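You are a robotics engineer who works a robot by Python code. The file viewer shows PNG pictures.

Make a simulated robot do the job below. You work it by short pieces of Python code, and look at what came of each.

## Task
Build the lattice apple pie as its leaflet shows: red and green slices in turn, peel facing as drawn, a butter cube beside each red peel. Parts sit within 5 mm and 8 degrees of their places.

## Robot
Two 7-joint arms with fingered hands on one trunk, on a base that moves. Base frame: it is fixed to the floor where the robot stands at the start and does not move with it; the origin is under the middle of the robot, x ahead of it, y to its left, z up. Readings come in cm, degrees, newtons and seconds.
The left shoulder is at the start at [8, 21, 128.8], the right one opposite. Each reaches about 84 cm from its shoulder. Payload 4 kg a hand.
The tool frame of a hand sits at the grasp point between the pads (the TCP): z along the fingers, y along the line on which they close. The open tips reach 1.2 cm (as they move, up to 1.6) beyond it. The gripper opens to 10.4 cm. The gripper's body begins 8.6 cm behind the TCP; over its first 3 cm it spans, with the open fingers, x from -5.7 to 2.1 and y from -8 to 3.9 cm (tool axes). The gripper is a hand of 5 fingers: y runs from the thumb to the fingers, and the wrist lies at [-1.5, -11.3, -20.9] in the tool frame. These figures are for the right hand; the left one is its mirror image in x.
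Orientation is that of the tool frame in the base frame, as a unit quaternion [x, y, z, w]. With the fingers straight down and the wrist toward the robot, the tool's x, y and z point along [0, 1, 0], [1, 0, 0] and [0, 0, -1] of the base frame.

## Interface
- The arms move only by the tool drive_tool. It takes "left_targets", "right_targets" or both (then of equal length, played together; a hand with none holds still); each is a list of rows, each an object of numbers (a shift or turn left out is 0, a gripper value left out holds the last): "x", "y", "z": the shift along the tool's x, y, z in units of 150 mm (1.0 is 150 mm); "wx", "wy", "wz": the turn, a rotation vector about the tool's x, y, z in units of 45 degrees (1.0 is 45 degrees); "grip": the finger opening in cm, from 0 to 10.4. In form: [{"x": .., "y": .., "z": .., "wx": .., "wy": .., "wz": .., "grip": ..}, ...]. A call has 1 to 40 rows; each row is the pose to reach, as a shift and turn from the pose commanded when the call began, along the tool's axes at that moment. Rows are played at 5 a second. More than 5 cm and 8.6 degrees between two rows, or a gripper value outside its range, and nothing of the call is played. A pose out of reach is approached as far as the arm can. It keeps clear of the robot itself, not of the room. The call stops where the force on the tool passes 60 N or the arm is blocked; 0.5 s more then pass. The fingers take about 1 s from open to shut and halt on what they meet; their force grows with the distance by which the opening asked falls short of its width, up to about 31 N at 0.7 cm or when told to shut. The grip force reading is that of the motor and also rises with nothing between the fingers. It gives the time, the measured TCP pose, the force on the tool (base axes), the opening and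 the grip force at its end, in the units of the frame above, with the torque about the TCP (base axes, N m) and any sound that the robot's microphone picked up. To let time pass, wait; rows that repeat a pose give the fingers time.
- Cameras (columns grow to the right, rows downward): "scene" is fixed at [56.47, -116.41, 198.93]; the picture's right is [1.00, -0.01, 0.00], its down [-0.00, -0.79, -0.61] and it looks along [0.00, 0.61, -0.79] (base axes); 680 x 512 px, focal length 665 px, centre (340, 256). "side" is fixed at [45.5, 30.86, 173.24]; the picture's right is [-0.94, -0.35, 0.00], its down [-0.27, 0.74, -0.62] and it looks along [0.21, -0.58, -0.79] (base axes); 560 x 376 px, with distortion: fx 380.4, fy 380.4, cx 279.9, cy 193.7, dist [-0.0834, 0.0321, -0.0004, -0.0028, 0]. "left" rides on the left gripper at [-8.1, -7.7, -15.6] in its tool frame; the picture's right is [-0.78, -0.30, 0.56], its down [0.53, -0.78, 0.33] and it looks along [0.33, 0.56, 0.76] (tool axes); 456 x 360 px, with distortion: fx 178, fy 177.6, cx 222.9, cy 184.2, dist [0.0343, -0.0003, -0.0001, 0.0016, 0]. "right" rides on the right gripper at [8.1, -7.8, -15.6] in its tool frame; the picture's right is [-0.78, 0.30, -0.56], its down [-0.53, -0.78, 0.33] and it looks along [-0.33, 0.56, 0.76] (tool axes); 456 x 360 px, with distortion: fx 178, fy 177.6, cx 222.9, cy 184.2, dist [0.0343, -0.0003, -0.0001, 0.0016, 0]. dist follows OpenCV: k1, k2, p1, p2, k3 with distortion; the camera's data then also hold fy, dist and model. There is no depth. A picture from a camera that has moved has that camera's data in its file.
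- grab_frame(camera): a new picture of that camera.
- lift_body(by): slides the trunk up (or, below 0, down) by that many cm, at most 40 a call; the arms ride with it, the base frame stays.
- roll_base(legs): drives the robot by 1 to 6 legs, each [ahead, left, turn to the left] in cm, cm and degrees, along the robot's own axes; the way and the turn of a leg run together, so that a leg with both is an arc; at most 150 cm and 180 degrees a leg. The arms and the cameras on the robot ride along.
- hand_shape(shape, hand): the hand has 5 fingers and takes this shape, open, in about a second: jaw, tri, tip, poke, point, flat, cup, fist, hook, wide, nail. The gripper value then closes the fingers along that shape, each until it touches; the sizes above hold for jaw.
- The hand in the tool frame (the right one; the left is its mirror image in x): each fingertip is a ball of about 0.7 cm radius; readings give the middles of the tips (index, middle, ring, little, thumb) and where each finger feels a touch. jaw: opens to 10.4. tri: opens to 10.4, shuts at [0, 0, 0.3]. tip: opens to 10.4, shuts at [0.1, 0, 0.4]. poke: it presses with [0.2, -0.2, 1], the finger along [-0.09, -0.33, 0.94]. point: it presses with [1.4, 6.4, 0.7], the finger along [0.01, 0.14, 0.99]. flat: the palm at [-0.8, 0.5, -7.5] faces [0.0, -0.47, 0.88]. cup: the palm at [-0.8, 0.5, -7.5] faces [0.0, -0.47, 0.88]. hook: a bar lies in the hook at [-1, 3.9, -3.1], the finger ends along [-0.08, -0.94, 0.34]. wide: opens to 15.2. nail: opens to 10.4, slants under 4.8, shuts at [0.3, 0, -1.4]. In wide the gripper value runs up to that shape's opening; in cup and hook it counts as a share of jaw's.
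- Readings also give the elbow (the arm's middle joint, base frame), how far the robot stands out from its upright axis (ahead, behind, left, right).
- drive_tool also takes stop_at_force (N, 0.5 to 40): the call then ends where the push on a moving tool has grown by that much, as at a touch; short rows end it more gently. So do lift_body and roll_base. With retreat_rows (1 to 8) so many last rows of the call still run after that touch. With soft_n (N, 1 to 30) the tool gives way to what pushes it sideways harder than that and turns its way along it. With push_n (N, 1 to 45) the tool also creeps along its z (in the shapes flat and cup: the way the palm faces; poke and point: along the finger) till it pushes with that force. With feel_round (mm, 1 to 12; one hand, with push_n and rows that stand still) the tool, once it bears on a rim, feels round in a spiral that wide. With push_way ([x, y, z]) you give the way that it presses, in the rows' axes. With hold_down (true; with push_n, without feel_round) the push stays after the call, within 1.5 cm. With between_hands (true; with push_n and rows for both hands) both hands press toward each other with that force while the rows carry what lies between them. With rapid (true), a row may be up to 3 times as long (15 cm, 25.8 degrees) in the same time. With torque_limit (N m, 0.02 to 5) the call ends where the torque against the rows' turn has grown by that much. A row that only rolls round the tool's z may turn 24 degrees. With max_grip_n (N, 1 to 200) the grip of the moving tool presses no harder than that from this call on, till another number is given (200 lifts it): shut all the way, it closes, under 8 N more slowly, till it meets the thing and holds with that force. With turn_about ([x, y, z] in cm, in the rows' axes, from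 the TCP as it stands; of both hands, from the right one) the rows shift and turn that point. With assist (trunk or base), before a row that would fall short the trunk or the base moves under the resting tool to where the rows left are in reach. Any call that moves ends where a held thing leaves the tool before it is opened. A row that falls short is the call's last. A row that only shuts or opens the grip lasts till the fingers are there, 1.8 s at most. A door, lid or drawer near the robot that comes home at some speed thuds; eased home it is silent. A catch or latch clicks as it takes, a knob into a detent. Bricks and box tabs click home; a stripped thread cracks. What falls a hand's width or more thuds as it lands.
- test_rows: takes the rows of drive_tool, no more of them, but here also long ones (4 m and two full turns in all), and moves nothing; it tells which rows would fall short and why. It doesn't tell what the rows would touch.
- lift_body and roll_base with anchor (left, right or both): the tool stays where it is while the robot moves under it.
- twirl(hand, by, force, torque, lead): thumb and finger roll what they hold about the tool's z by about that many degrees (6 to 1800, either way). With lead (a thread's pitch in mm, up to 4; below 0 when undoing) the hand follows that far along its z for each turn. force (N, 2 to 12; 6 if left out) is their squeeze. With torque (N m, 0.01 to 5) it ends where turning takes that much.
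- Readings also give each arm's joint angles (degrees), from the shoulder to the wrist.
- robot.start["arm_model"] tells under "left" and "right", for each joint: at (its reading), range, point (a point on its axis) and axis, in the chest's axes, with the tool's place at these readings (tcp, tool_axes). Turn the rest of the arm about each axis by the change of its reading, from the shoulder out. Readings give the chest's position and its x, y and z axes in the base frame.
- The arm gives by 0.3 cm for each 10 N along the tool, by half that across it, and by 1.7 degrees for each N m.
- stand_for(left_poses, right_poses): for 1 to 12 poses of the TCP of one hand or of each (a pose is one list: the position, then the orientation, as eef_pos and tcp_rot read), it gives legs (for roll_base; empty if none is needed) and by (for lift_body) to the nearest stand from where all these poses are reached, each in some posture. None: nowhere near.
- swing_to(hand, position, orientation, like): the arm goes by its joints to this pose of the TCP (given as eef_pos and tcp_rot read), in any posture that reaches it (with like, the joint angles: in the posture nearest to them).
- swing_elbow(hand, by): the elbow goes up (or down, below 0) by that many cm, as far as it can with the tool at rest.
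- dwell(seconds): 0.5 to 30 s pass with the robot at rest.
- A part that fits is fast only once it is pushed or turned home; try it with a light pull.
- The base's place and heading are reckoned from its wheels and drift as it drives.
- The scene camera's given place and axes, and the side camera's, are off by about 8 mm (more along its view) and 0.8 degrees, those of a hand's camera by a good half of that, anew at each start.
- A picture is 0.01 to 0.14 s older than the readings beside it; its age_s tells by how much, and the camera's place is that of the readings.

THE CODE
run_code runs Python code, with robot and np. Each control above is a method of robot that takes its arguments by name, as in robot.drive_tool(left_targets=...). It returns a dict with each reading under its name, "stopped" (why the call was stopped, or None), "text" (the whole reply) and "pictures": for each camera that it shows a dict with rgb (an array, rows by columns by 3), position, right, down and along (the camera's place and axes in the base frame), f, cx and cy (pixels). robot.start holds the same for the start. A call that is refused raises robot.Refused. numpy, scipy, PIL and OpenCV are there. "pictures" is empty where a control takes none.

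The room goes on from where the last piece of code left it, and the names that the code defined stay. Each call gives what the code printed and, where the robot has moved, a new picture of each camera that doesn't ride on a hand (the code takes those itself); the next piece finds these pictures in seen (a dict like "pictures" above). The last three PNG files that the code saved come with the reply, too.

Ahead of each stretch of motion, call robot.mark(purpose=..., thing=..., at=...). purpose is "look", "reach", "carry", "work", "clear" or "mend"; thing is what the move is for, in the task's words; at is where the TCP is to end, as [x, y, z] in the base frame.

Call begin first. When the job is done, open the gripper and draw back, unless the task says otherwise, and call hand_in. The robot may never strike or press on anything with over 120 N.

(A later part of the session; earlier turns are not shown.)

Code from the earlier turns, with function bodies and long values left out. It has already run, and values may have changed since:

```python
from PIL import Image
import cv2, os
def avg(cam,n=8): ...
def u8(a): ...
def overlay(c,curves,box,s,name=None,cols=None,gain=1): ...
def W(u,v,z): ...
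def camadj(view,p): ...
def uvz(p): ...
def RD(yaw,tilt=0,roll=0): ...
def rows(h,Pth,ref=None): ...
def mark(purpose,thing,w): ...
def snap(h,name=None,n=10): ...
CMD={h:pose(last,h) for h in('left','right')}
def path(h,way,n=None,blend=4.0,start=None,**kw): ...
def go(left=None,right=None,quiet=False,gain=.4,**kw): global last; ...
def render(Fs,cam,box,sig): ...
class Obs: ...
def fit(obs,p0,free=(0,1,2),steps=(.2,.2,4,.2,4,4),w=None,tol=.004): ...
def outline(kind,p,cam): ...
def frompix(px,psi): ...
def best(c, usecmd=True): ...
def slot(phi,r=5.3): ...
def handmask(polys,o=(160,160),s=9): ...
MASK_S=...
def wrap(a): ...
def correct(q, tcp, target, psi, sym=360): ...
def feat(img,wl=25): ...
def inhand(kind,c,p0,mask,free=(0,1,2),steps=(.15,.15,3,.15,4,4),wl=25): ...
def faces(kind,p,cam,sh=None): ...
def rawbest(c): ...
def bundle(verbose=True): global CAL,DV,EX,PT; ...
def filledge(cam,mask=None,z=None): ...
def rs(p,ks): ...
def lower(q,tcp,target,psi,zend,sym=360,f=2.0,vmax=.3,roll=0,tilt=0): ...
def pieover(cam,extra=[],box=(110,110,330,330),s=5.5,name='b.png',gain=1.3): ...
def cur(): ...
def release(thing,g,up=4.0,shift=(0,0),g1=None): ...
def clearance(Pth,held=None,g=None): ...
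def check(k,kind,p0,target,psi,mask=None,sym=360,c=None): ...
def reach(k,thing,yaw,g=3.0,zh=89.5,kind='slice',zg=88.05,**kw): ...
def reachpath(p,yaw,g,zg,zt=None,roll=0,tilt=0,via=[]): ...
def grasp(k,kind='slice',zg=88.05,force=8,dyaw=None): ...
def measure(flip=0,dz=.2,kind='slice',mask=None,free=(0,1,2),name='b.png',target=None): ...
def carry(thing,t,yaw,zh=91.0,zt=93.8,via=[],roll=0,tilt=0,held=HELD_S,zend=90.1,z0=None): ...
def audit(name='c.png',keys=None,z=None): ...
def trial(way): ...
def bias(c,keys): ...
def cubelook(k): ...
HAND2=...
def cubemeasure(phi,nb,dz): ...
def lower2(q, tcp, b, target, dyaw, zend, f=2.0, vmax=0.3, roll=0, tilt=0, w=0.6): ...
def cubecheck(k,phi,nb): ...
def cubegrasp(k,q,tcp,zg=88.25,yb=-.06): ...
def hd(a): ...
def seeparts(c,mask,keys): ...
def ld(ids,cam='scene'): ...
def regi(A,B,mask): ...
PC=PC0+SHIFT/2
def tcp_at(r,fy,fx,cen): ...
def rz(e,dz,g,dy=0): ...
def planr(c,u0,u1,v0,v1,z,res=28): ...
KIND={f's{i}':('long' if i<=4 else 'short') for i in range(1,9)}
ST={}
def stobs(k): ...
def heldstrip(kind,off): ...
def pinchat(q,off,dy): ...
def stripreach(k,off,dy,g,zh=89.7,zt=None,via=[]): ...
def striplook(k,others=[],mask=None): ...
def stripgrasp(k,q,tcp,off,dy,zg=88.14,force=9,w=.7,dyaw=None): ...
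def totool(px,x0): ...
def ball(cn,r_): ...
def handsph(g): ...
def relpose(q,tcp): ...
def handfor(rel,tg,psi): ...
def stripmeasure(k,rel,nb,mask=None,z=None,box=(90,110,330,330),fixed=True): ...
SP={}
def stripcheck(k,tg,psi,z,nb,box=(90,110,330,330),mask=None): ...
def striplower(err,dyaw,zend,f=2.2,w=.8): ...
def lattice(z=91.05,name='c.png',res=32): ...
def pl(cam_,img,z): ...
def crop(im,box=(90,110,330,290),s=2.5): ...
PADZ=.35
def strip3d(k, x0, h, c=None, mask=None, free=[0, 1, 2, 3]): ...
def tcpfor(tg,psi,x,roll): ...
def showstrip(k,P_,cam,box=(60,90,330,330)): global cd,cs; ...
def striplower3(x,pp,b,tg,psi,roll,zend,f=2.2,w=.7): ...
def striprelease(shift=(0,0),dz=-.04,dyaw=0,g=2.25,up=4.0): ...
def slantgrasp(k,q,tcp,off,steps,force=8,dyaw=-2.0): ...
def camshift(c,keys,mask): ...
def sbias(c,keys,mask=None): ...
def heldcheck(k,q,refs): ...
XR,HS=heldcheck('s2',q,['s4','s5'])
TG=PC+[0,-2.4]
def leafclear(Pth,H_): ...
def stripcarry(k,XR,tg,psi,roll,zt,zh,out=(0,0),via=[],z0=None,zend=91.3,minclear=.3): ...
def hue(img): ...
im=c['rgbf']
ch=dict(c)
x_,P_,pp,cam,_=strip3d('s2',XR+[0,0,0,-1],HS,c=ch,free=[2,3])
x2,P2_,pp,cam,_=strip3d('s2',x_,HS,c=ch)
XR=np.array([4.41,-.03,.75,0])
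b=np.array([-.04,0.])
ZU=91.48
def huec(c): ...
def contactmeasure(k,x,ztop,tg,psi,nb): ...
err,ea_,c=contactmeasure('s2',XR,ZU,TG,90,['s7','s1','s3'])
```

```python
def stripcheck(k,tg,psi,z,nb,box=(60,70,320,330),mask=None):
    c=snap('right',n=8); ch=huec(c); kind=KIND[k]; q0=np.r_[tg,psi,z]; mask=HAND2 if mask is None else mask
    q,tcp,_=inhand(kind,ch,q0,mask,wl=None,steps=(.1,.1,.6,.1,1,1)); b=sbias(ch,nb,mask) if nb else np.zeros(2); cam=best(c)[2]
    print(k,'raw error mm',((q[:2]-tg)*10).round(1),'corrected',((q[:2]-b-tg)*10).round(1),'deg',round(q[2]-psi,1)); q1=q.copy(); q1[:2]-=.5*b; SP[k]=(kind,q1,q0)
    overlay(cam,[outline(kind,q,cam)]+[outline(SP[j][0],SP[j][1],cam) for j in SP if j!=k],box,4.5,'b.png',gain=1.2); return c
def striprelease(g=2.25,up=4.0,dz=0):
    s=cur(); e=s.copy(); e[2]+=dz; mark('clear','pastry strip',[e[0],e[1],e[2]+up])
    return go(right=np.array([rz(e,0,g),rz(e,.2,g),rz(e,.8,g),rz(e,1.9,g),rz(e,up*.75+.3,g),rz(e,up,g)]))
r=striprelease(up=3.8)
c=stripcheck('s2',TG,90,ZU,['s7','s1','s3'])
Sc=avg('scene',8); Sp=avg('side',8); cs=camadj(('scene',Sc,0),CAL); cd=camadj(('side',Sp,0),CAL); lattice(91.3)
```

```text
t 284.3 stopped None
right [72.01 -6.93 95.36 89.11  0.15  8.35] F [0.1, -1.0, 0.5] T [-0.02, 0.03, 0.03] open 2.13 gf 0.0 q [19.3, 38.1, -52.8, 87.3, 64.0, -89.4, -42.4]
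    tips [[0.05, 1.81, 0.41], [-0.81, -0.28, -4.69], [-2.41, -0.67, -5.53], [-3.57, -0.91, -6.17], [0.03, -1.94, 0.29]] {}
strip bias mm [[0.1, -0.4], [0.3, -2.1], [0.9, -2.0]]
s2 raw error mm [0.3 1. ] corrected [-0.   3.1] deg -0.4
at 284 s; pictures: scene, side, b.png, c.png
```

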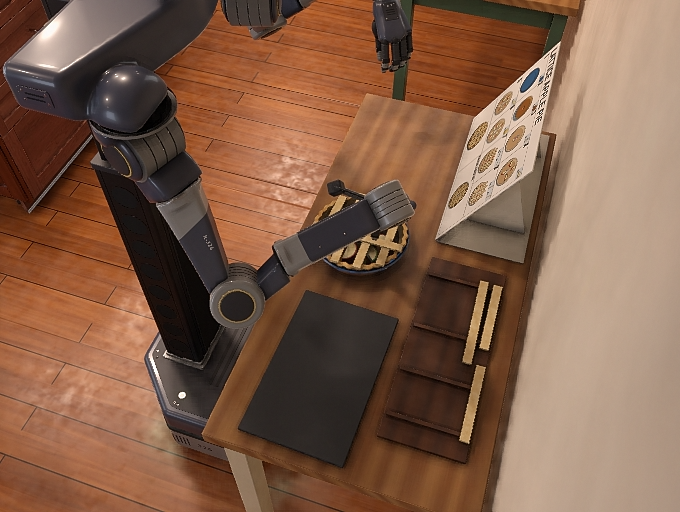

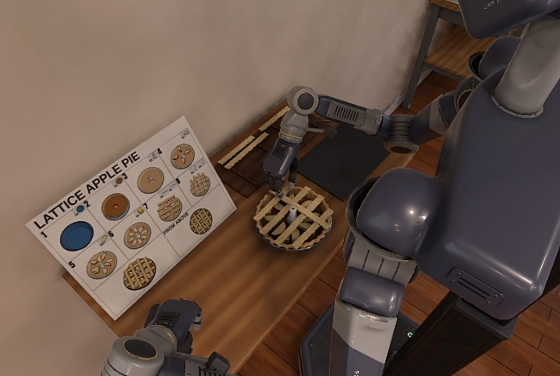

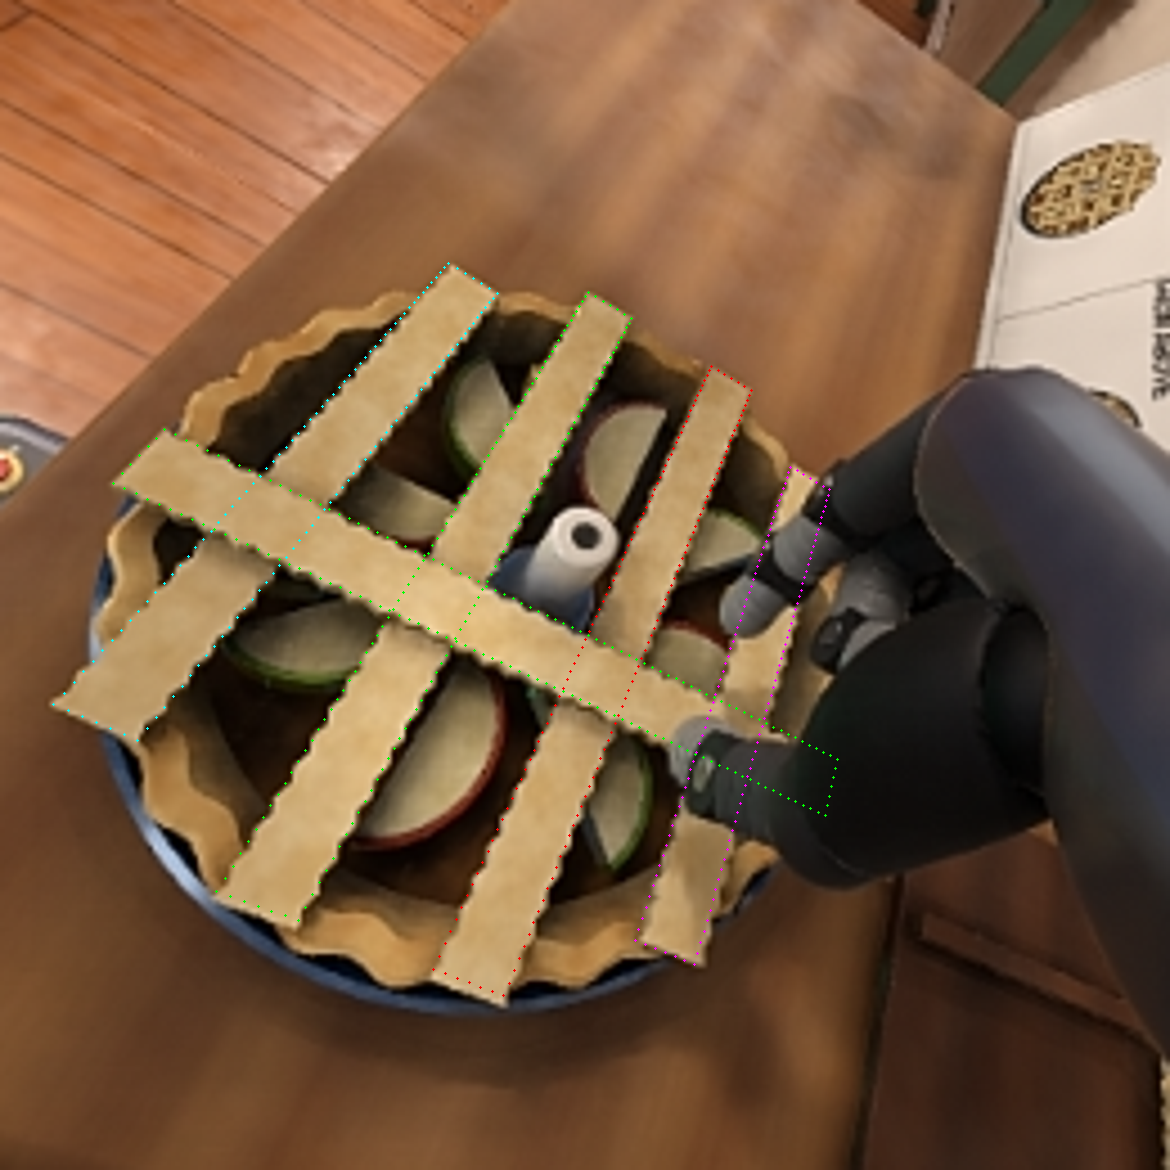

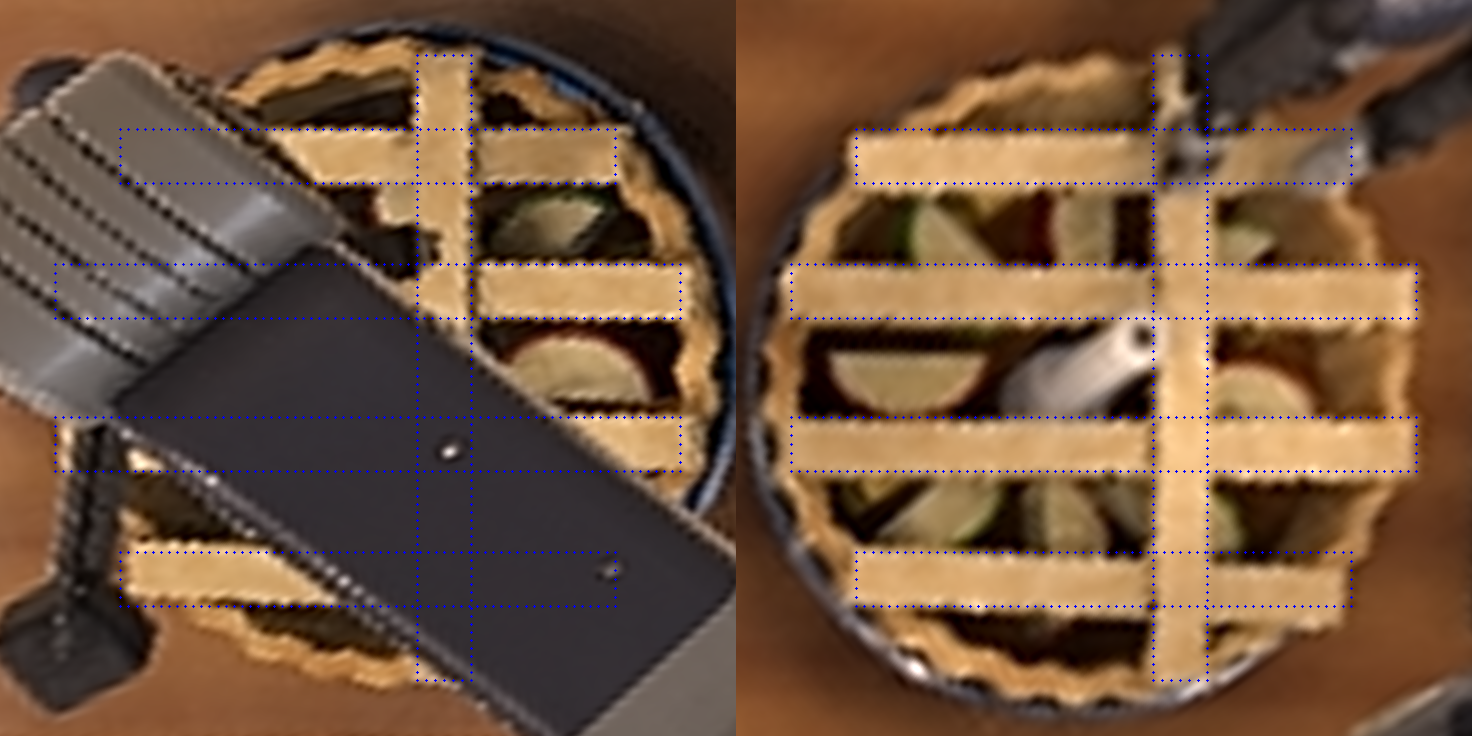

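```python
SP['s2']=('long',np.r_[TG+[.02,.08],89.7,ZU],SP['s2'][2])
stripreach('s4',-4.35,.3,1.95,zh=89.5,zt=96.0)
q,tcp,c=striplook('s4',['s5','s8'],mask=HAND2&MASK_S); sh_,tr_=camshift(c,['s4','s5'],HAND2&MASK_S); print(sh_,tr_)
q5=inhand('short',c,ST['s5'],HAND2&MASK_S,wl=None,steps=(.1,.1,.5,.1,1,1))[0]; print(q5)
p,R,cam=best(c); Image.fromarray(cv2.resize(u8(c['rgbf']*1.2),None,fx=2.5,fy=2.5,interpolation=cv2.INTER_CUBIC)).save('b.png')
Image.fromarray(u8(planr(cam,92,108,-25,15,86.1,res=28)*1.4)).save('c.png')
```

```text
rows 16 clearance [4.33 3.85]
t 287.7 stopped None
right [ 94.94 -12.71  89.65   2.08  -0.25  -0.05] F [0.3, -0.4, -0.3] T [0.02, 0.03, 0.02] open 2.32 gf 0.1 q [3.3, 44.9, -43.3, 59.2, 8.6, -62.9, 35.1]
    tips [[0.0, 1.66, 0.24], [-0.81, -0.28, -4.69], [-2.41, -0.67, -5.53], [-3.57, -0.91, -6.17], [-0.01, -1.84, 0.33]] {}
seen [array([ 95.38, -16.99,   1.56,  87.92]), array([ 95.4 , -16.97,   1.73,  87.92])] known [ 95.53 -17.06   2.08  87.92] tcp [ 94.89 -12.71  89.62   2.  ]
[-0.15 -0.02  0.06] [ 95.04 -12.68  89.56]
[ 98.08 -15.12   0.9   87.92]
at 288 s; pictures: scene, side, a.png, b.png, c.png
```

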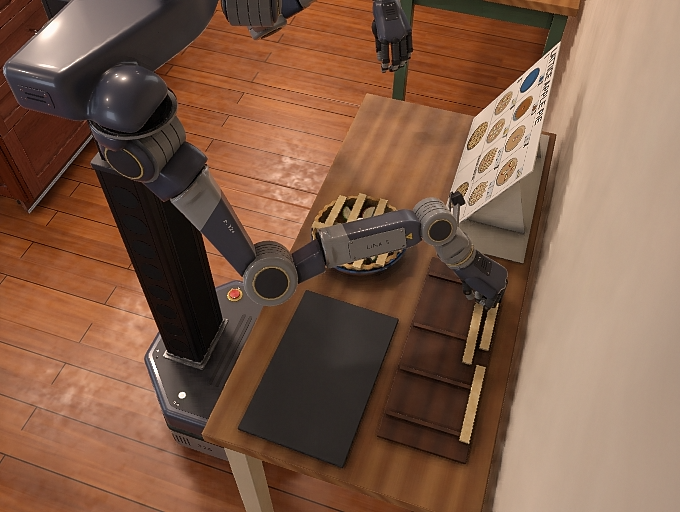

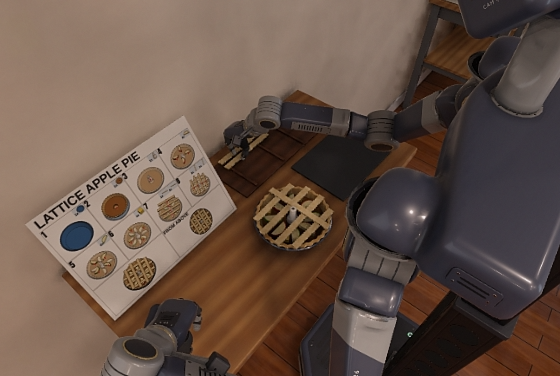

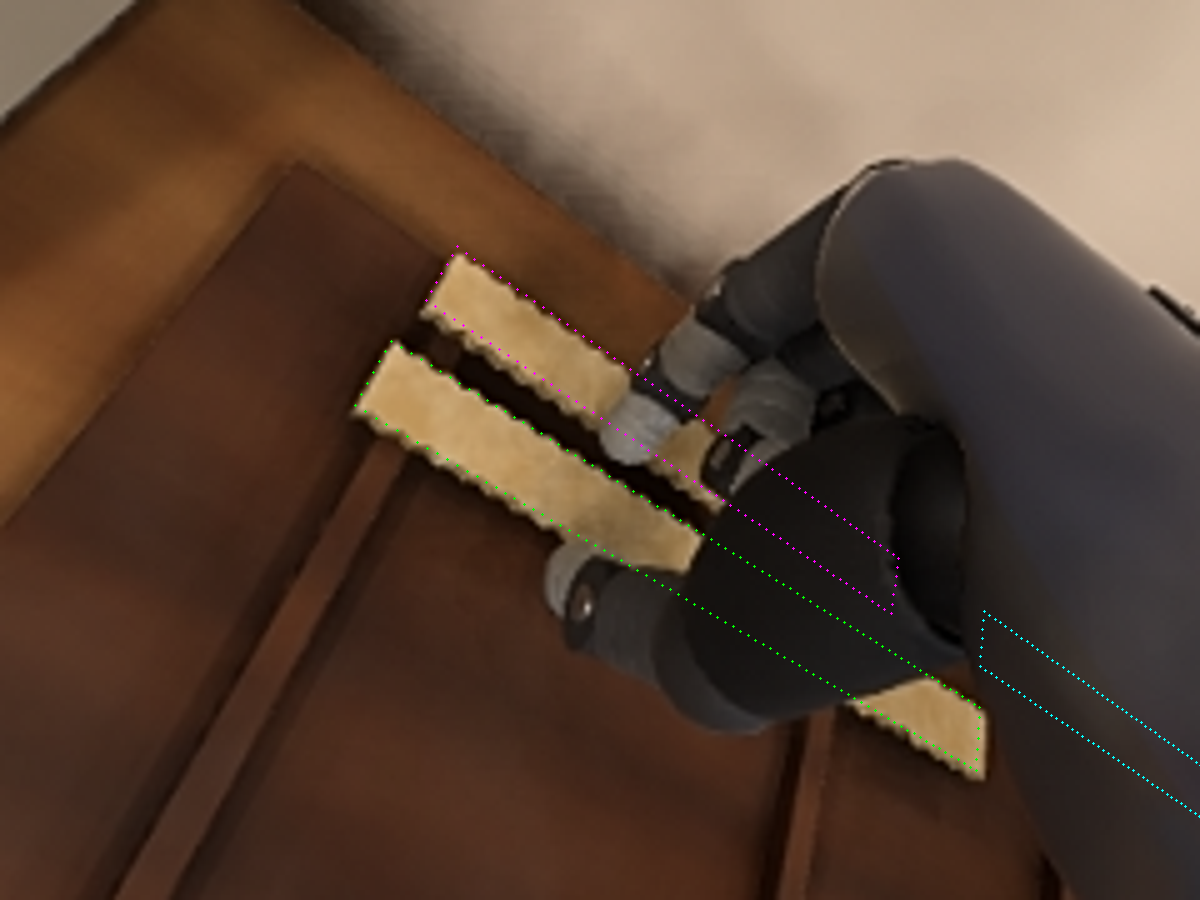

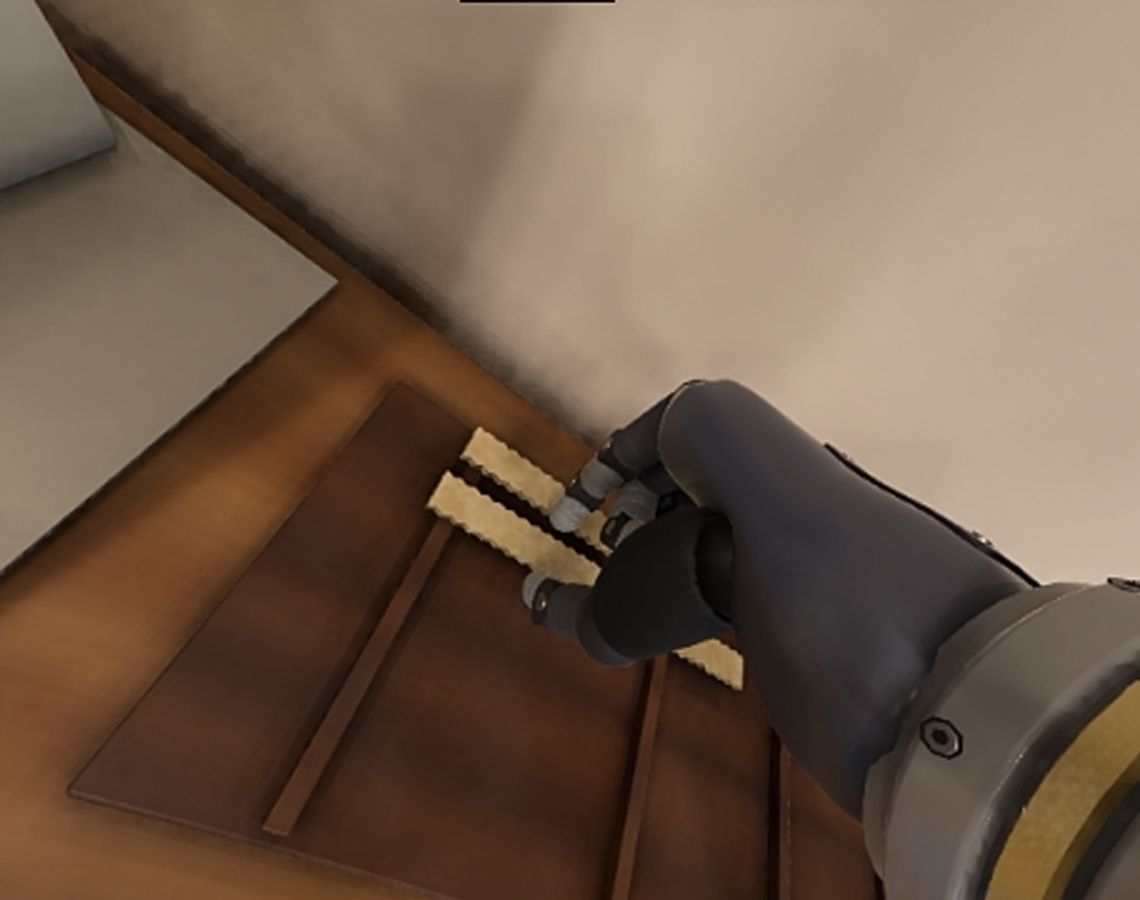

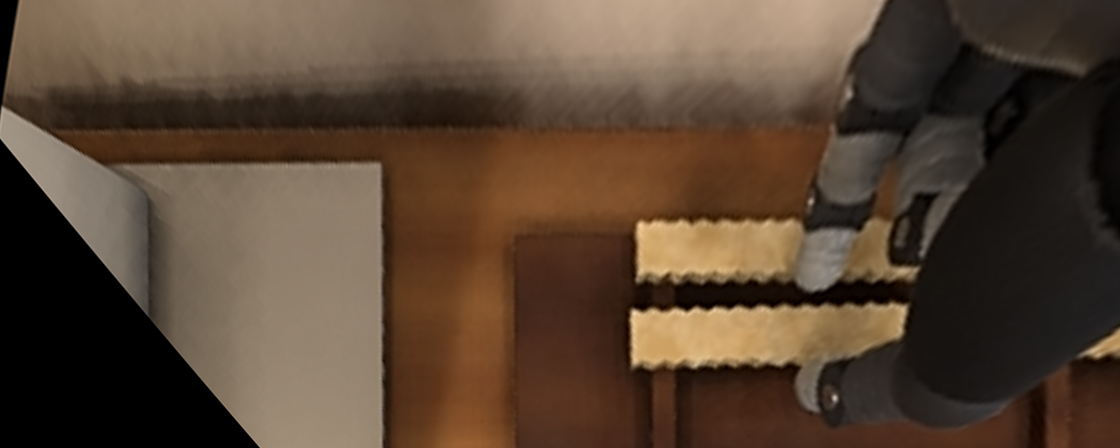

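```python
tcp[2]-=.03
r=slantgrasp('s4',q,tcp,-4.35,[(.55,.62),(.48,.36),(.25,.08),(-.02,-.25)],force=10,dyaw=1.5)
XR,HS=heldcheck('s4',q+[-.55,0,2,0],['s5']); print(XR,HS)
Sc=avg('scene',5); cs=camadj(('scene',Sc,0),CAL)
overlay(cs,[outline(KIND[k],ST[k],cs) for k in('s4','s5','s8')],(440,270,520,450),5.5,'b.png',gain=1.2)
```

```text
[[ 95.08 -12.65  88.9    1.73   0.     0.     1.95]
 [ 95.01 -12.65  88.64   1.73   0.     0.     1.95]
 [ 94.78 -12.65  88.36   2.48   0.     0.     1.95]
 [ 94.52 -12.66  88.03   3.23   0.     0.     1.95]
 [ 94.52 -12.66  88.03   3.23   0.     0.     1.95]
 [ 94.52 -12.66  88.03   3.23   0.     0.     0.  ]]
t 289.8 stopped None
right [ 94.59 -12.77  87.98   3.29  -0.09  -0.07] F [-0.1, -0.8, 0.3] T [-0.04, 0.03, -0.01] open 1.67 gf 10.0 q [3.7, 43.3, -43.6, 58.6, 8.5, -60.5, 33.9]
    tips [[0.14, 1.4, 0.35], [-0.88, -0.32, -5.01], [-2.5, -0.74, -5.75], [-3.71, -0.83, -6.44], [0.06, -1.34, 0.32]] {'right_touch': [[0.1, 0.88, 0.33], None, None, None, [-0.03, -0.92, 0.28]]}
shift [ 0.22 -0.08 -0.03] true tcp [ 94.34 -12.65  88.01]
[ 95.04 -17.     5.04  87.9 ] [ 94.57 -12.73  87.99   3.28] rel [-4.29  0.23  1.76  0.09]
[-4.29  0.09  1.76  0.  ] 0.2636821949147844
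at 290 s; pictures: scene, side, a.png, b.png
```

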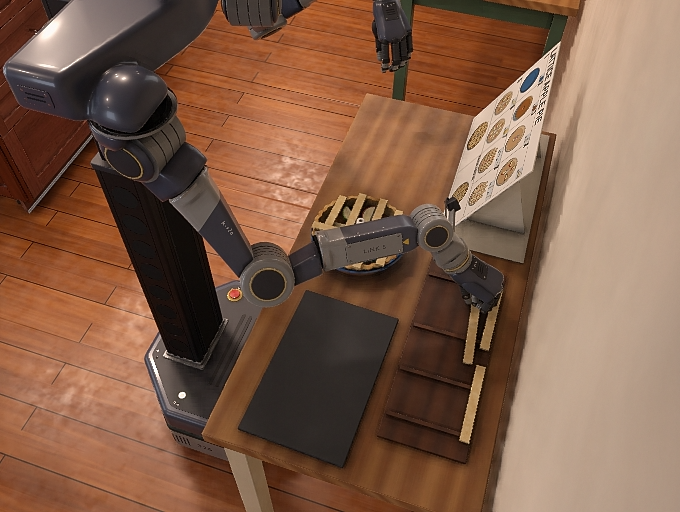

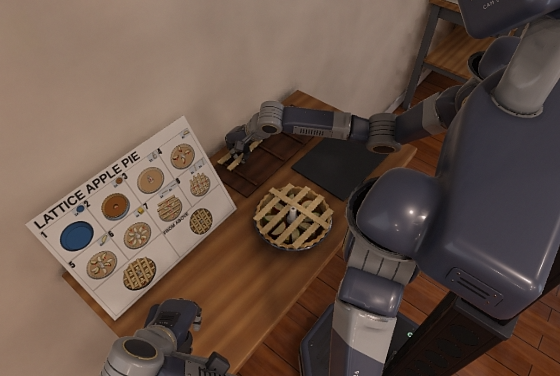

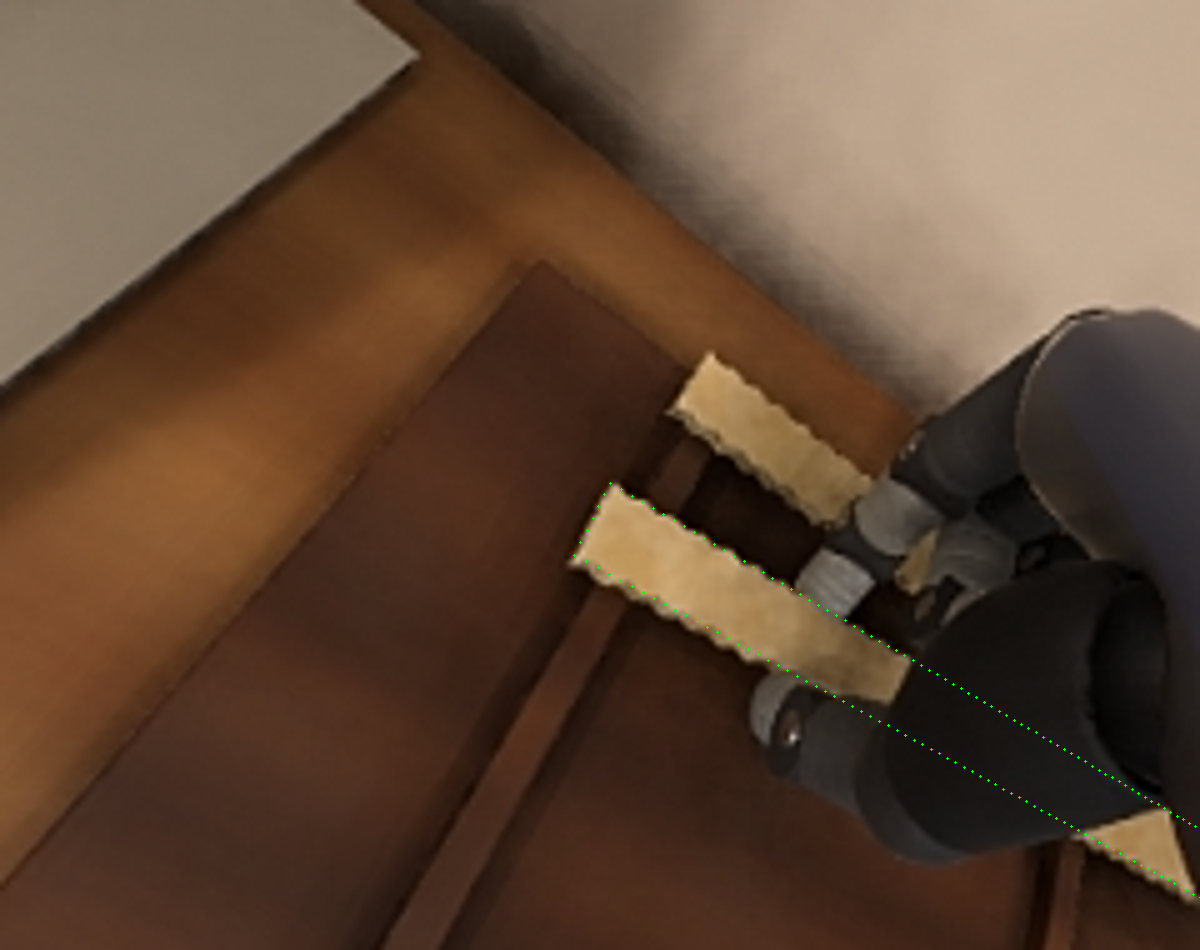

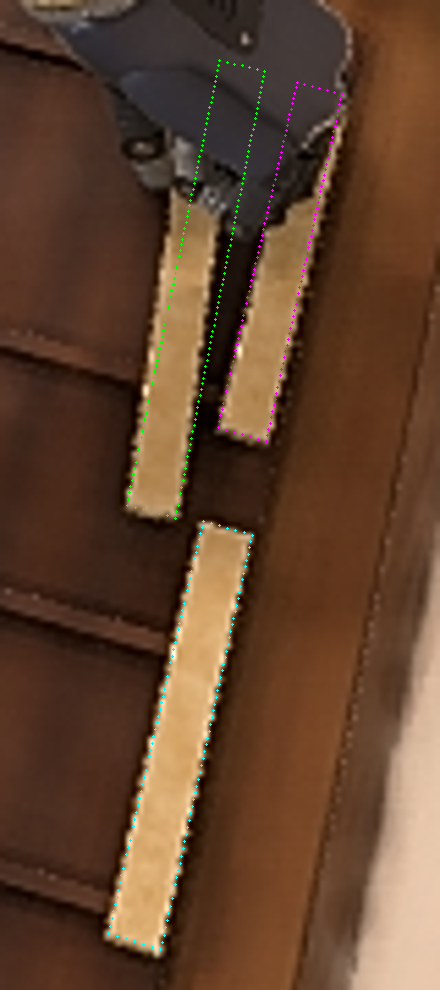

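```python
TG=PC+[0,2.4]; XR[1]=.05
r=stripcarry('s4',XR,TG,90,-7.8,96.4,92.9,out=(0,.15),zend=91.55,z0=95.8)
c=snap('right',n=8); ch=huec(c); cam0=best(c)[2]
x_,P_,pp,cam,_=strip3d('s4',XR,HS,c=ch,free=[2,3]); print('yaw+sag',x_,P_,pp)
x2,P2_,pp,cam,_=strip3d('s4',x_,HS,c=ch); print('free',x2,P2_)
showstrip('s4',P_,cam0,box=(90,90,360,360))
b=sbias(ch,['s7','s1','s3','s2'])
```

```text
rows 17 hand clearance [1.66 3.1 ] strip clearance [0.7 1.6] leaflet 6.5
t 293.6 stopped None
right [63.24 -2.04 93.01 88.06  0.03 -7.58] F [0.1, 0.0, 0.2] T [0.02, 0.03, -0.03] open 1.64 gf 10.2 q [28.6, 18.2, -73.8, 110.1, 34.7, -79.6, -36.1]
    tips [[0.14, 1.4, 0.35], [-0.81, -0.22, -5.87], [-2.51, -0.42, -6.48], [-3.7, -0.52, -7.14], [0.06, -1.34, 0.32]] {'right_touch': [[0.07, 0.9, 0.3], None, None, None, [-0.01, -0.83, 0.25]]}
yaw+sag [-4.29  0.05  0.92 -2.59] [67.62 -2.06 88.99 92.73  2.59  0.  ] [63.33 -2.03 92.66 88.06]
free [-4.27  0.05  1.1  -3.  ] [67.59 -2.04 89.16 92.7   3.    0.  ]
strip bias mm [[-0.0, 0.4], [0.1, -0.8], [0.7, 1.4], [-0.1, 0.5]]
at 294 s; pictures: scene, side, b.png, c.png
```

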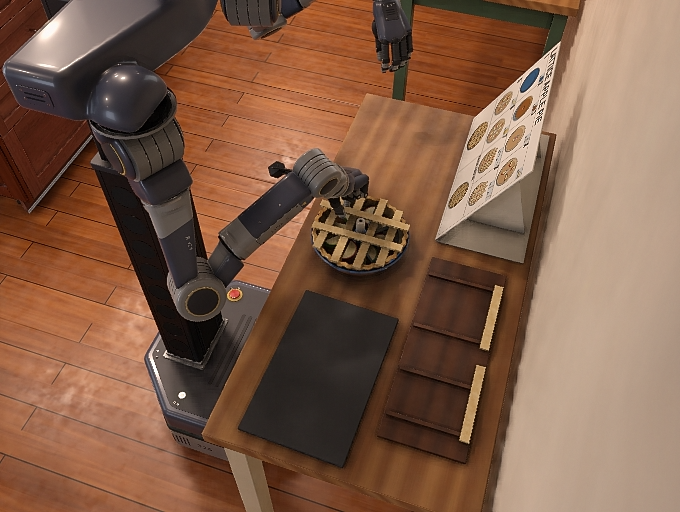

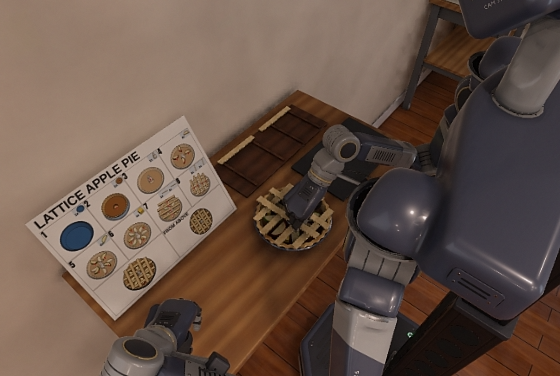

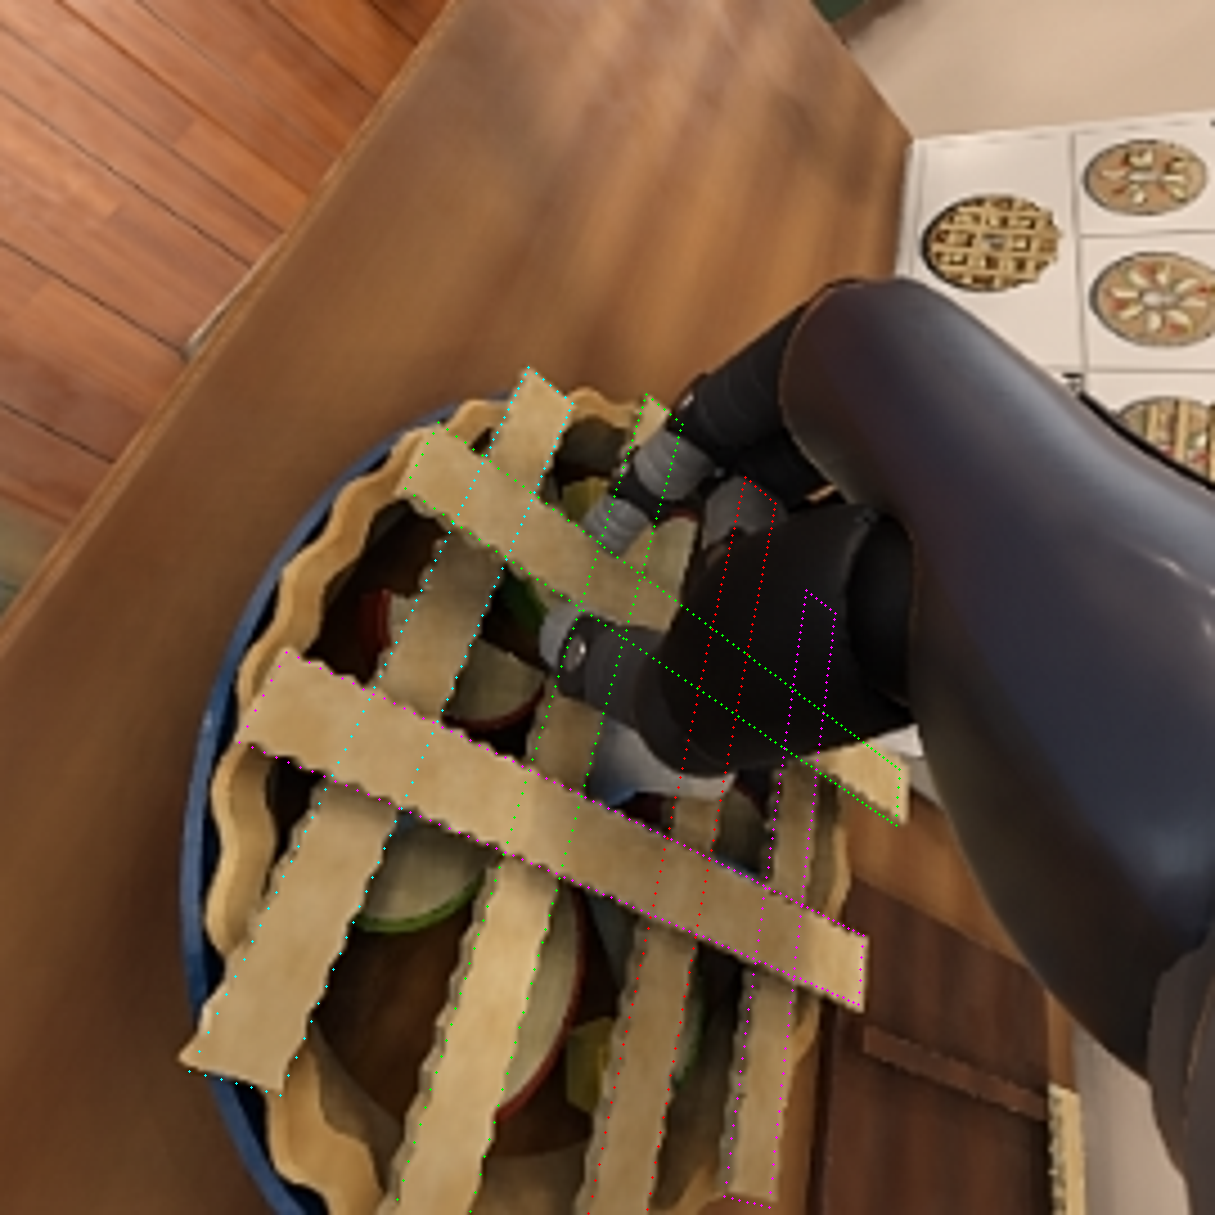

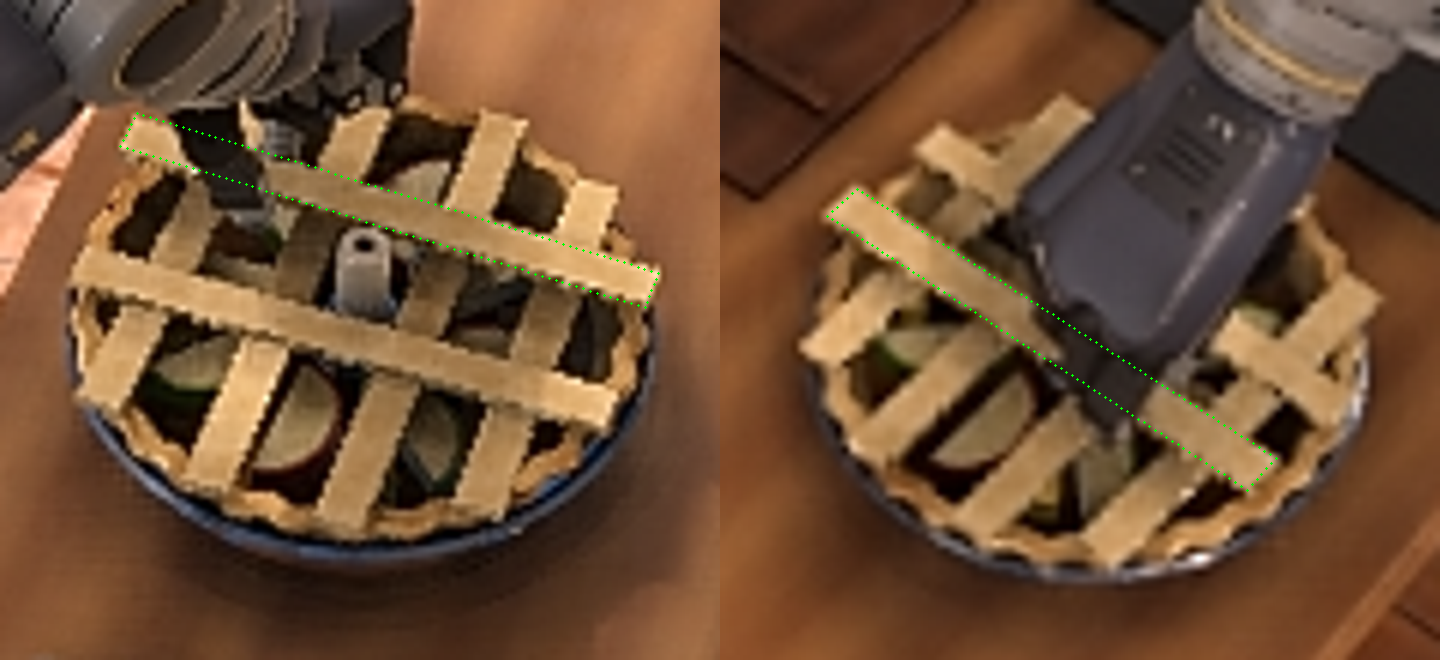

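```python
XR=np.array([-4.28,.05,1.0,0]); b=np.array([.02,.03])
r=striplower3(XR,pp,b,TG,90,-10.6,91.46)
def contactmeasure(k,x,ztop,tg,psi,nb,box=(50,60,320,330)):
    c=snap('right',n=8); ch=huec(c); p,R,cam0=best(c); pp=uvz(p+R@[0,0,PADZ]); x=np.array(x,float); x[3]=0
    x1,P_,pp,cam,_=strip3d(k,x,ztop-pp[2],c=ch,free=[0,1,2]); b=sbias(ch,nb) if nb else np.zeros(2); err=P_[:2]-tg
    print('in hand',x1,'pinch',pp,'raw error',err.round(2),round(P_[2]-psi,2)); showstrip(k,P_,cam0,box=box); return err,P_[2]-psi,c
err,ea_,c=contactmeasure('s4',XR,ZU,TG,90,['s7','s1','s2'],box=(90,90,360,360))
```

```text
move [-0.07 -0.22] 0.9
t 295.2 stopped None
right [ 63.04  -2.28  91.77  89.07  -0.08 -10.7 ] F [0.2, -0.8, 0.2] T [0.01, 0.01, 0.01] open 1.64 gf 10.0 q [34.9, 12.2, -78.3, 110.2, 29.8, -77.5, -43.1]
    tips [[0.14, 1.4, 0.35], [-0.81, -0.22, -5.87], [-2.51, -0.42, -6.48], [-3.7, -0.52, -7.14], [0.06, -1.34, 0.32]] {'right_touch': [[0.06, 0.89, 0.31], None, None, None, [0.05, -0.84, 0.22]]}
strip bias mm [[-0.8, -0.6], [-0.3, -0.3], [-1.5, 0.2]]
in hand [-4.21  0.17  2.08  0.  ] pinch [63.07 -2.25 91.39 89.06] raw error [-0.24  0.24] 1.14
at 295 s; pictures: scene, side, b.png, c.png
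```

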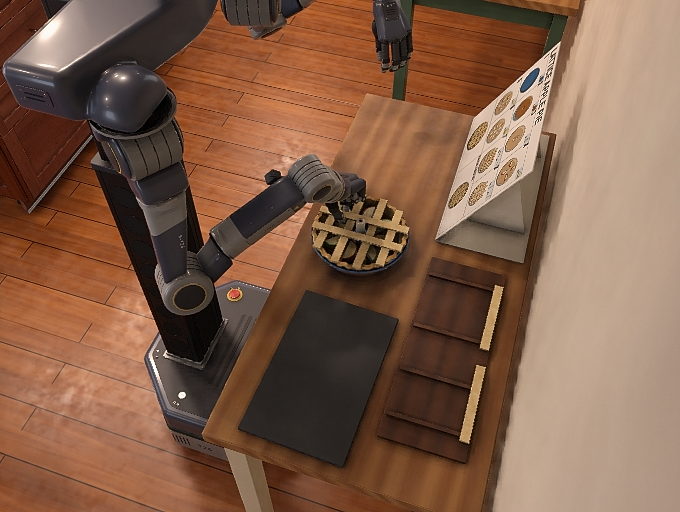

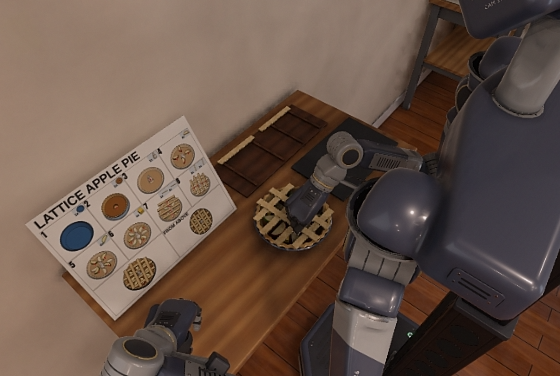

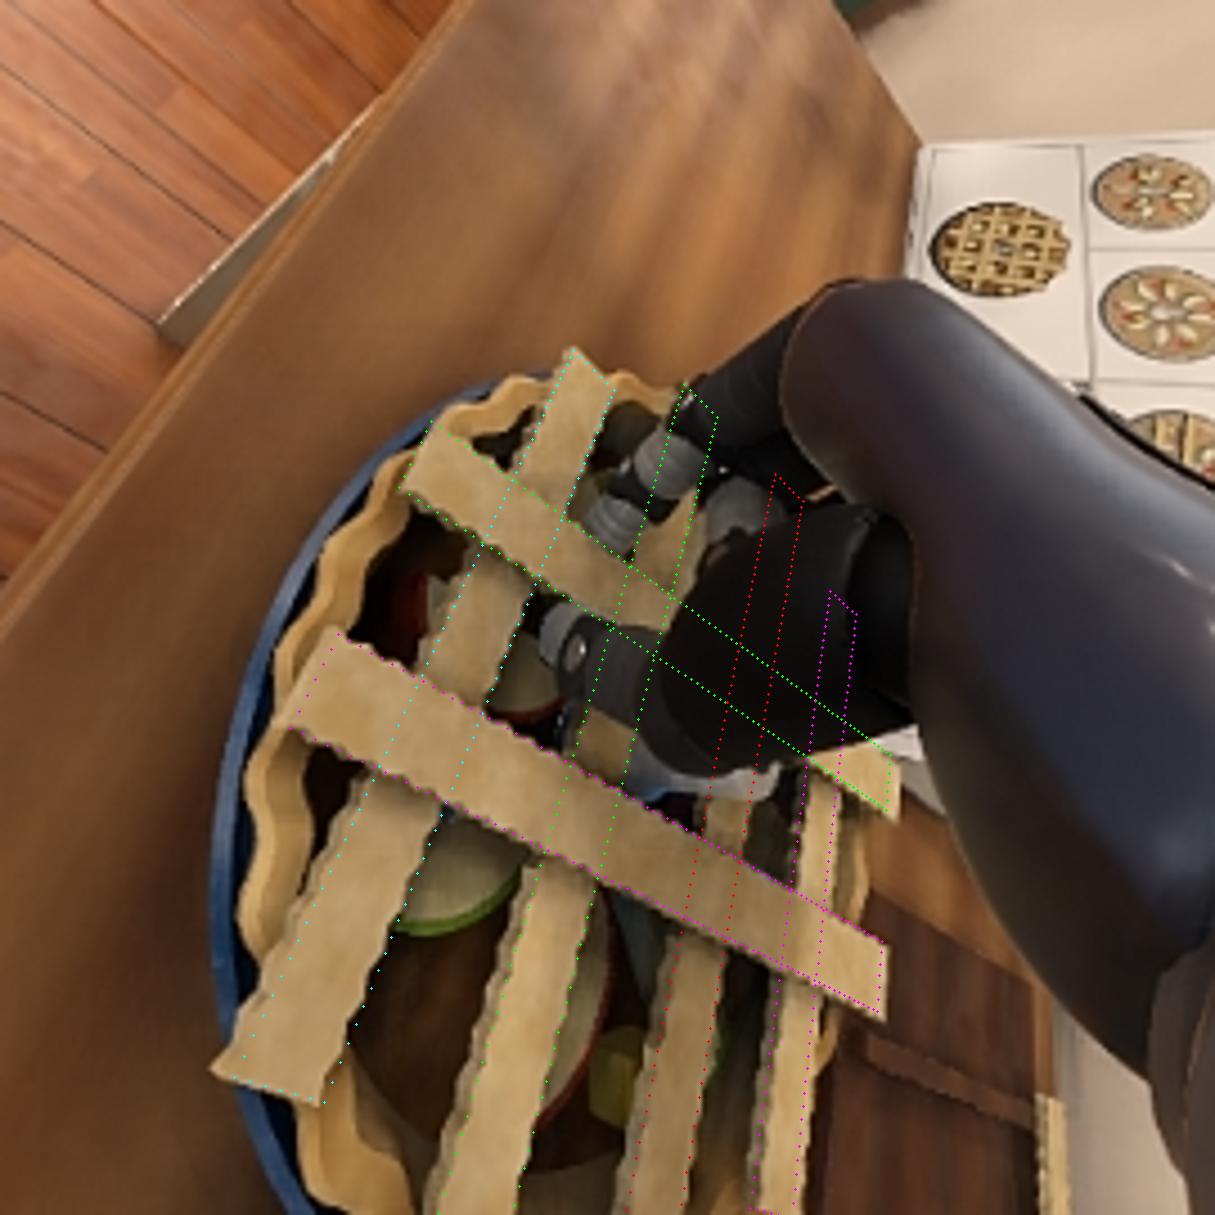

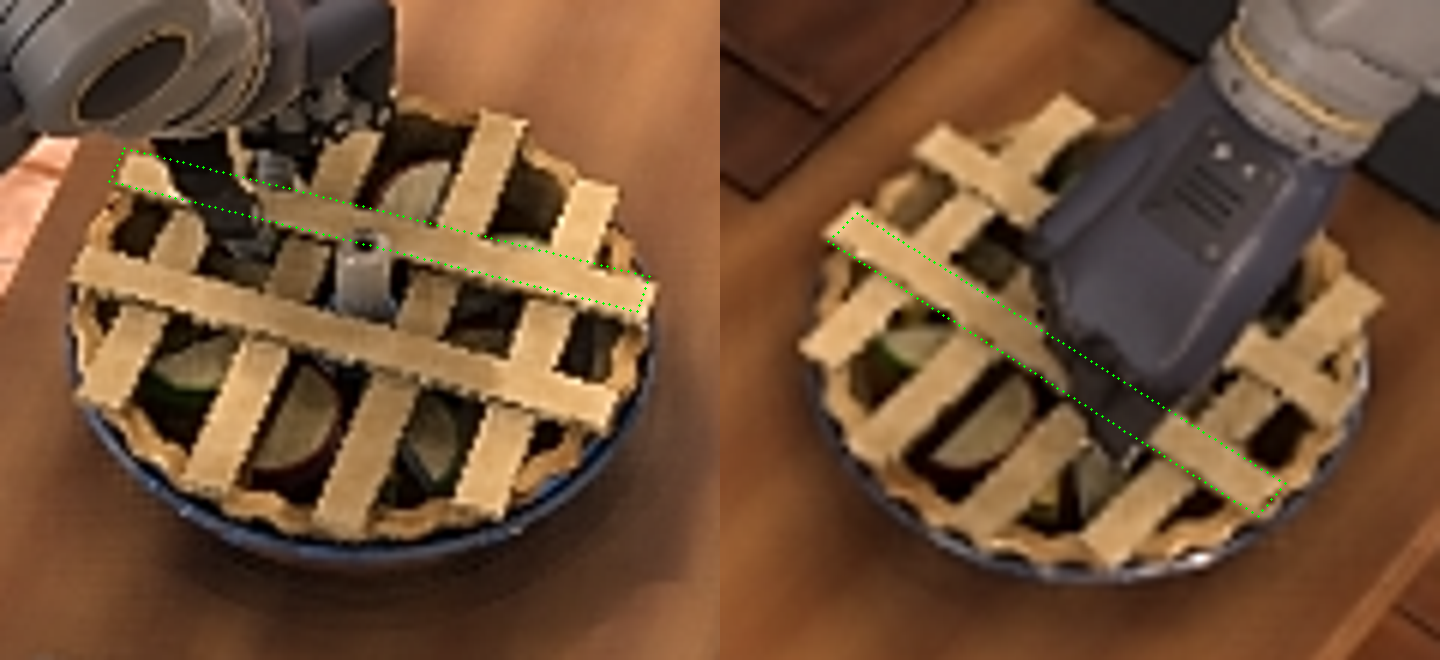

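```python
ch=huec(c); x_,P_,pp,cam,_=strip3d('s4',XR,HS,c=ch,free=[2,3]); print('yaw+sag',x_,P_,pp,'err',P_[:2]-TG,cur())
s=cur(); e=s.copy(); err=P_[:2]-np.array([-.08,-.02])-TG; e[:2]-=.8*err; e[3]-=.7*(P_[2]-90)
dz=91.42-max(s[2],91.6); print(err,dz)
Pth=np.array([rz(e,dz*a,0) for a in(.3,.65,1,1)]); r=go(right=Pth,stop_at_force=2.2)
err,ea_,c=contactmeasure('s4',XR,ZU,TG,90,['s7','s1','s2'],box=(90,90,360,360))
```

```text
yaw+sag [-4.28  0.05  1.54 -1.56] [67.35 -2.16 90.6  91.54  1.56  0.  ] [63.07 -2.25 91.39 89.06] err [-0.16  0.08] [ 63.09  -2.3   91.58  89.06  -0.03 -10.64]
[-0.08  0.1 ] -0.1799999999999926
t 296.4 stopped stopped in row 4 (right hand): the force on the tool changed by as much as was asked; the commanded pose now lies on the row's line, as far along as the tool got
right [ 63.28  -2.28  91.5   88.61   0.01 -10.6 ] F [0.4, 0.7, 2.2] T [0.01, -0.04, -0.02] open 1.67 gf 10.4 q [35.3, 11.8, -78.3, 110.3, 29.4, -77.6, -43.1]
    tips [[0.14, 1.4, 0.35], [-0.81, -0.22, -5.87], [-2.51, -0.42, -6.48], [-3.7, -0.52, -7.14], [0.06, -1.34, 0.32]] {'right_touch': [[0.08, 0.88, 0.31], None, None, None, [0.01, -0.86, 0.34]]}
strip bias mm [[-0.4, -0.3], [-0.2, -1.4], [-0.7, -0.0]]
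in hand [-4.12  0.07  1.93  0.  ] pinch [63.27 -2.36 91.18 88.56] raw error [-0.12 -0.01] 0.49
at 296 s; pictures: scene, side, b.png, c.png
```

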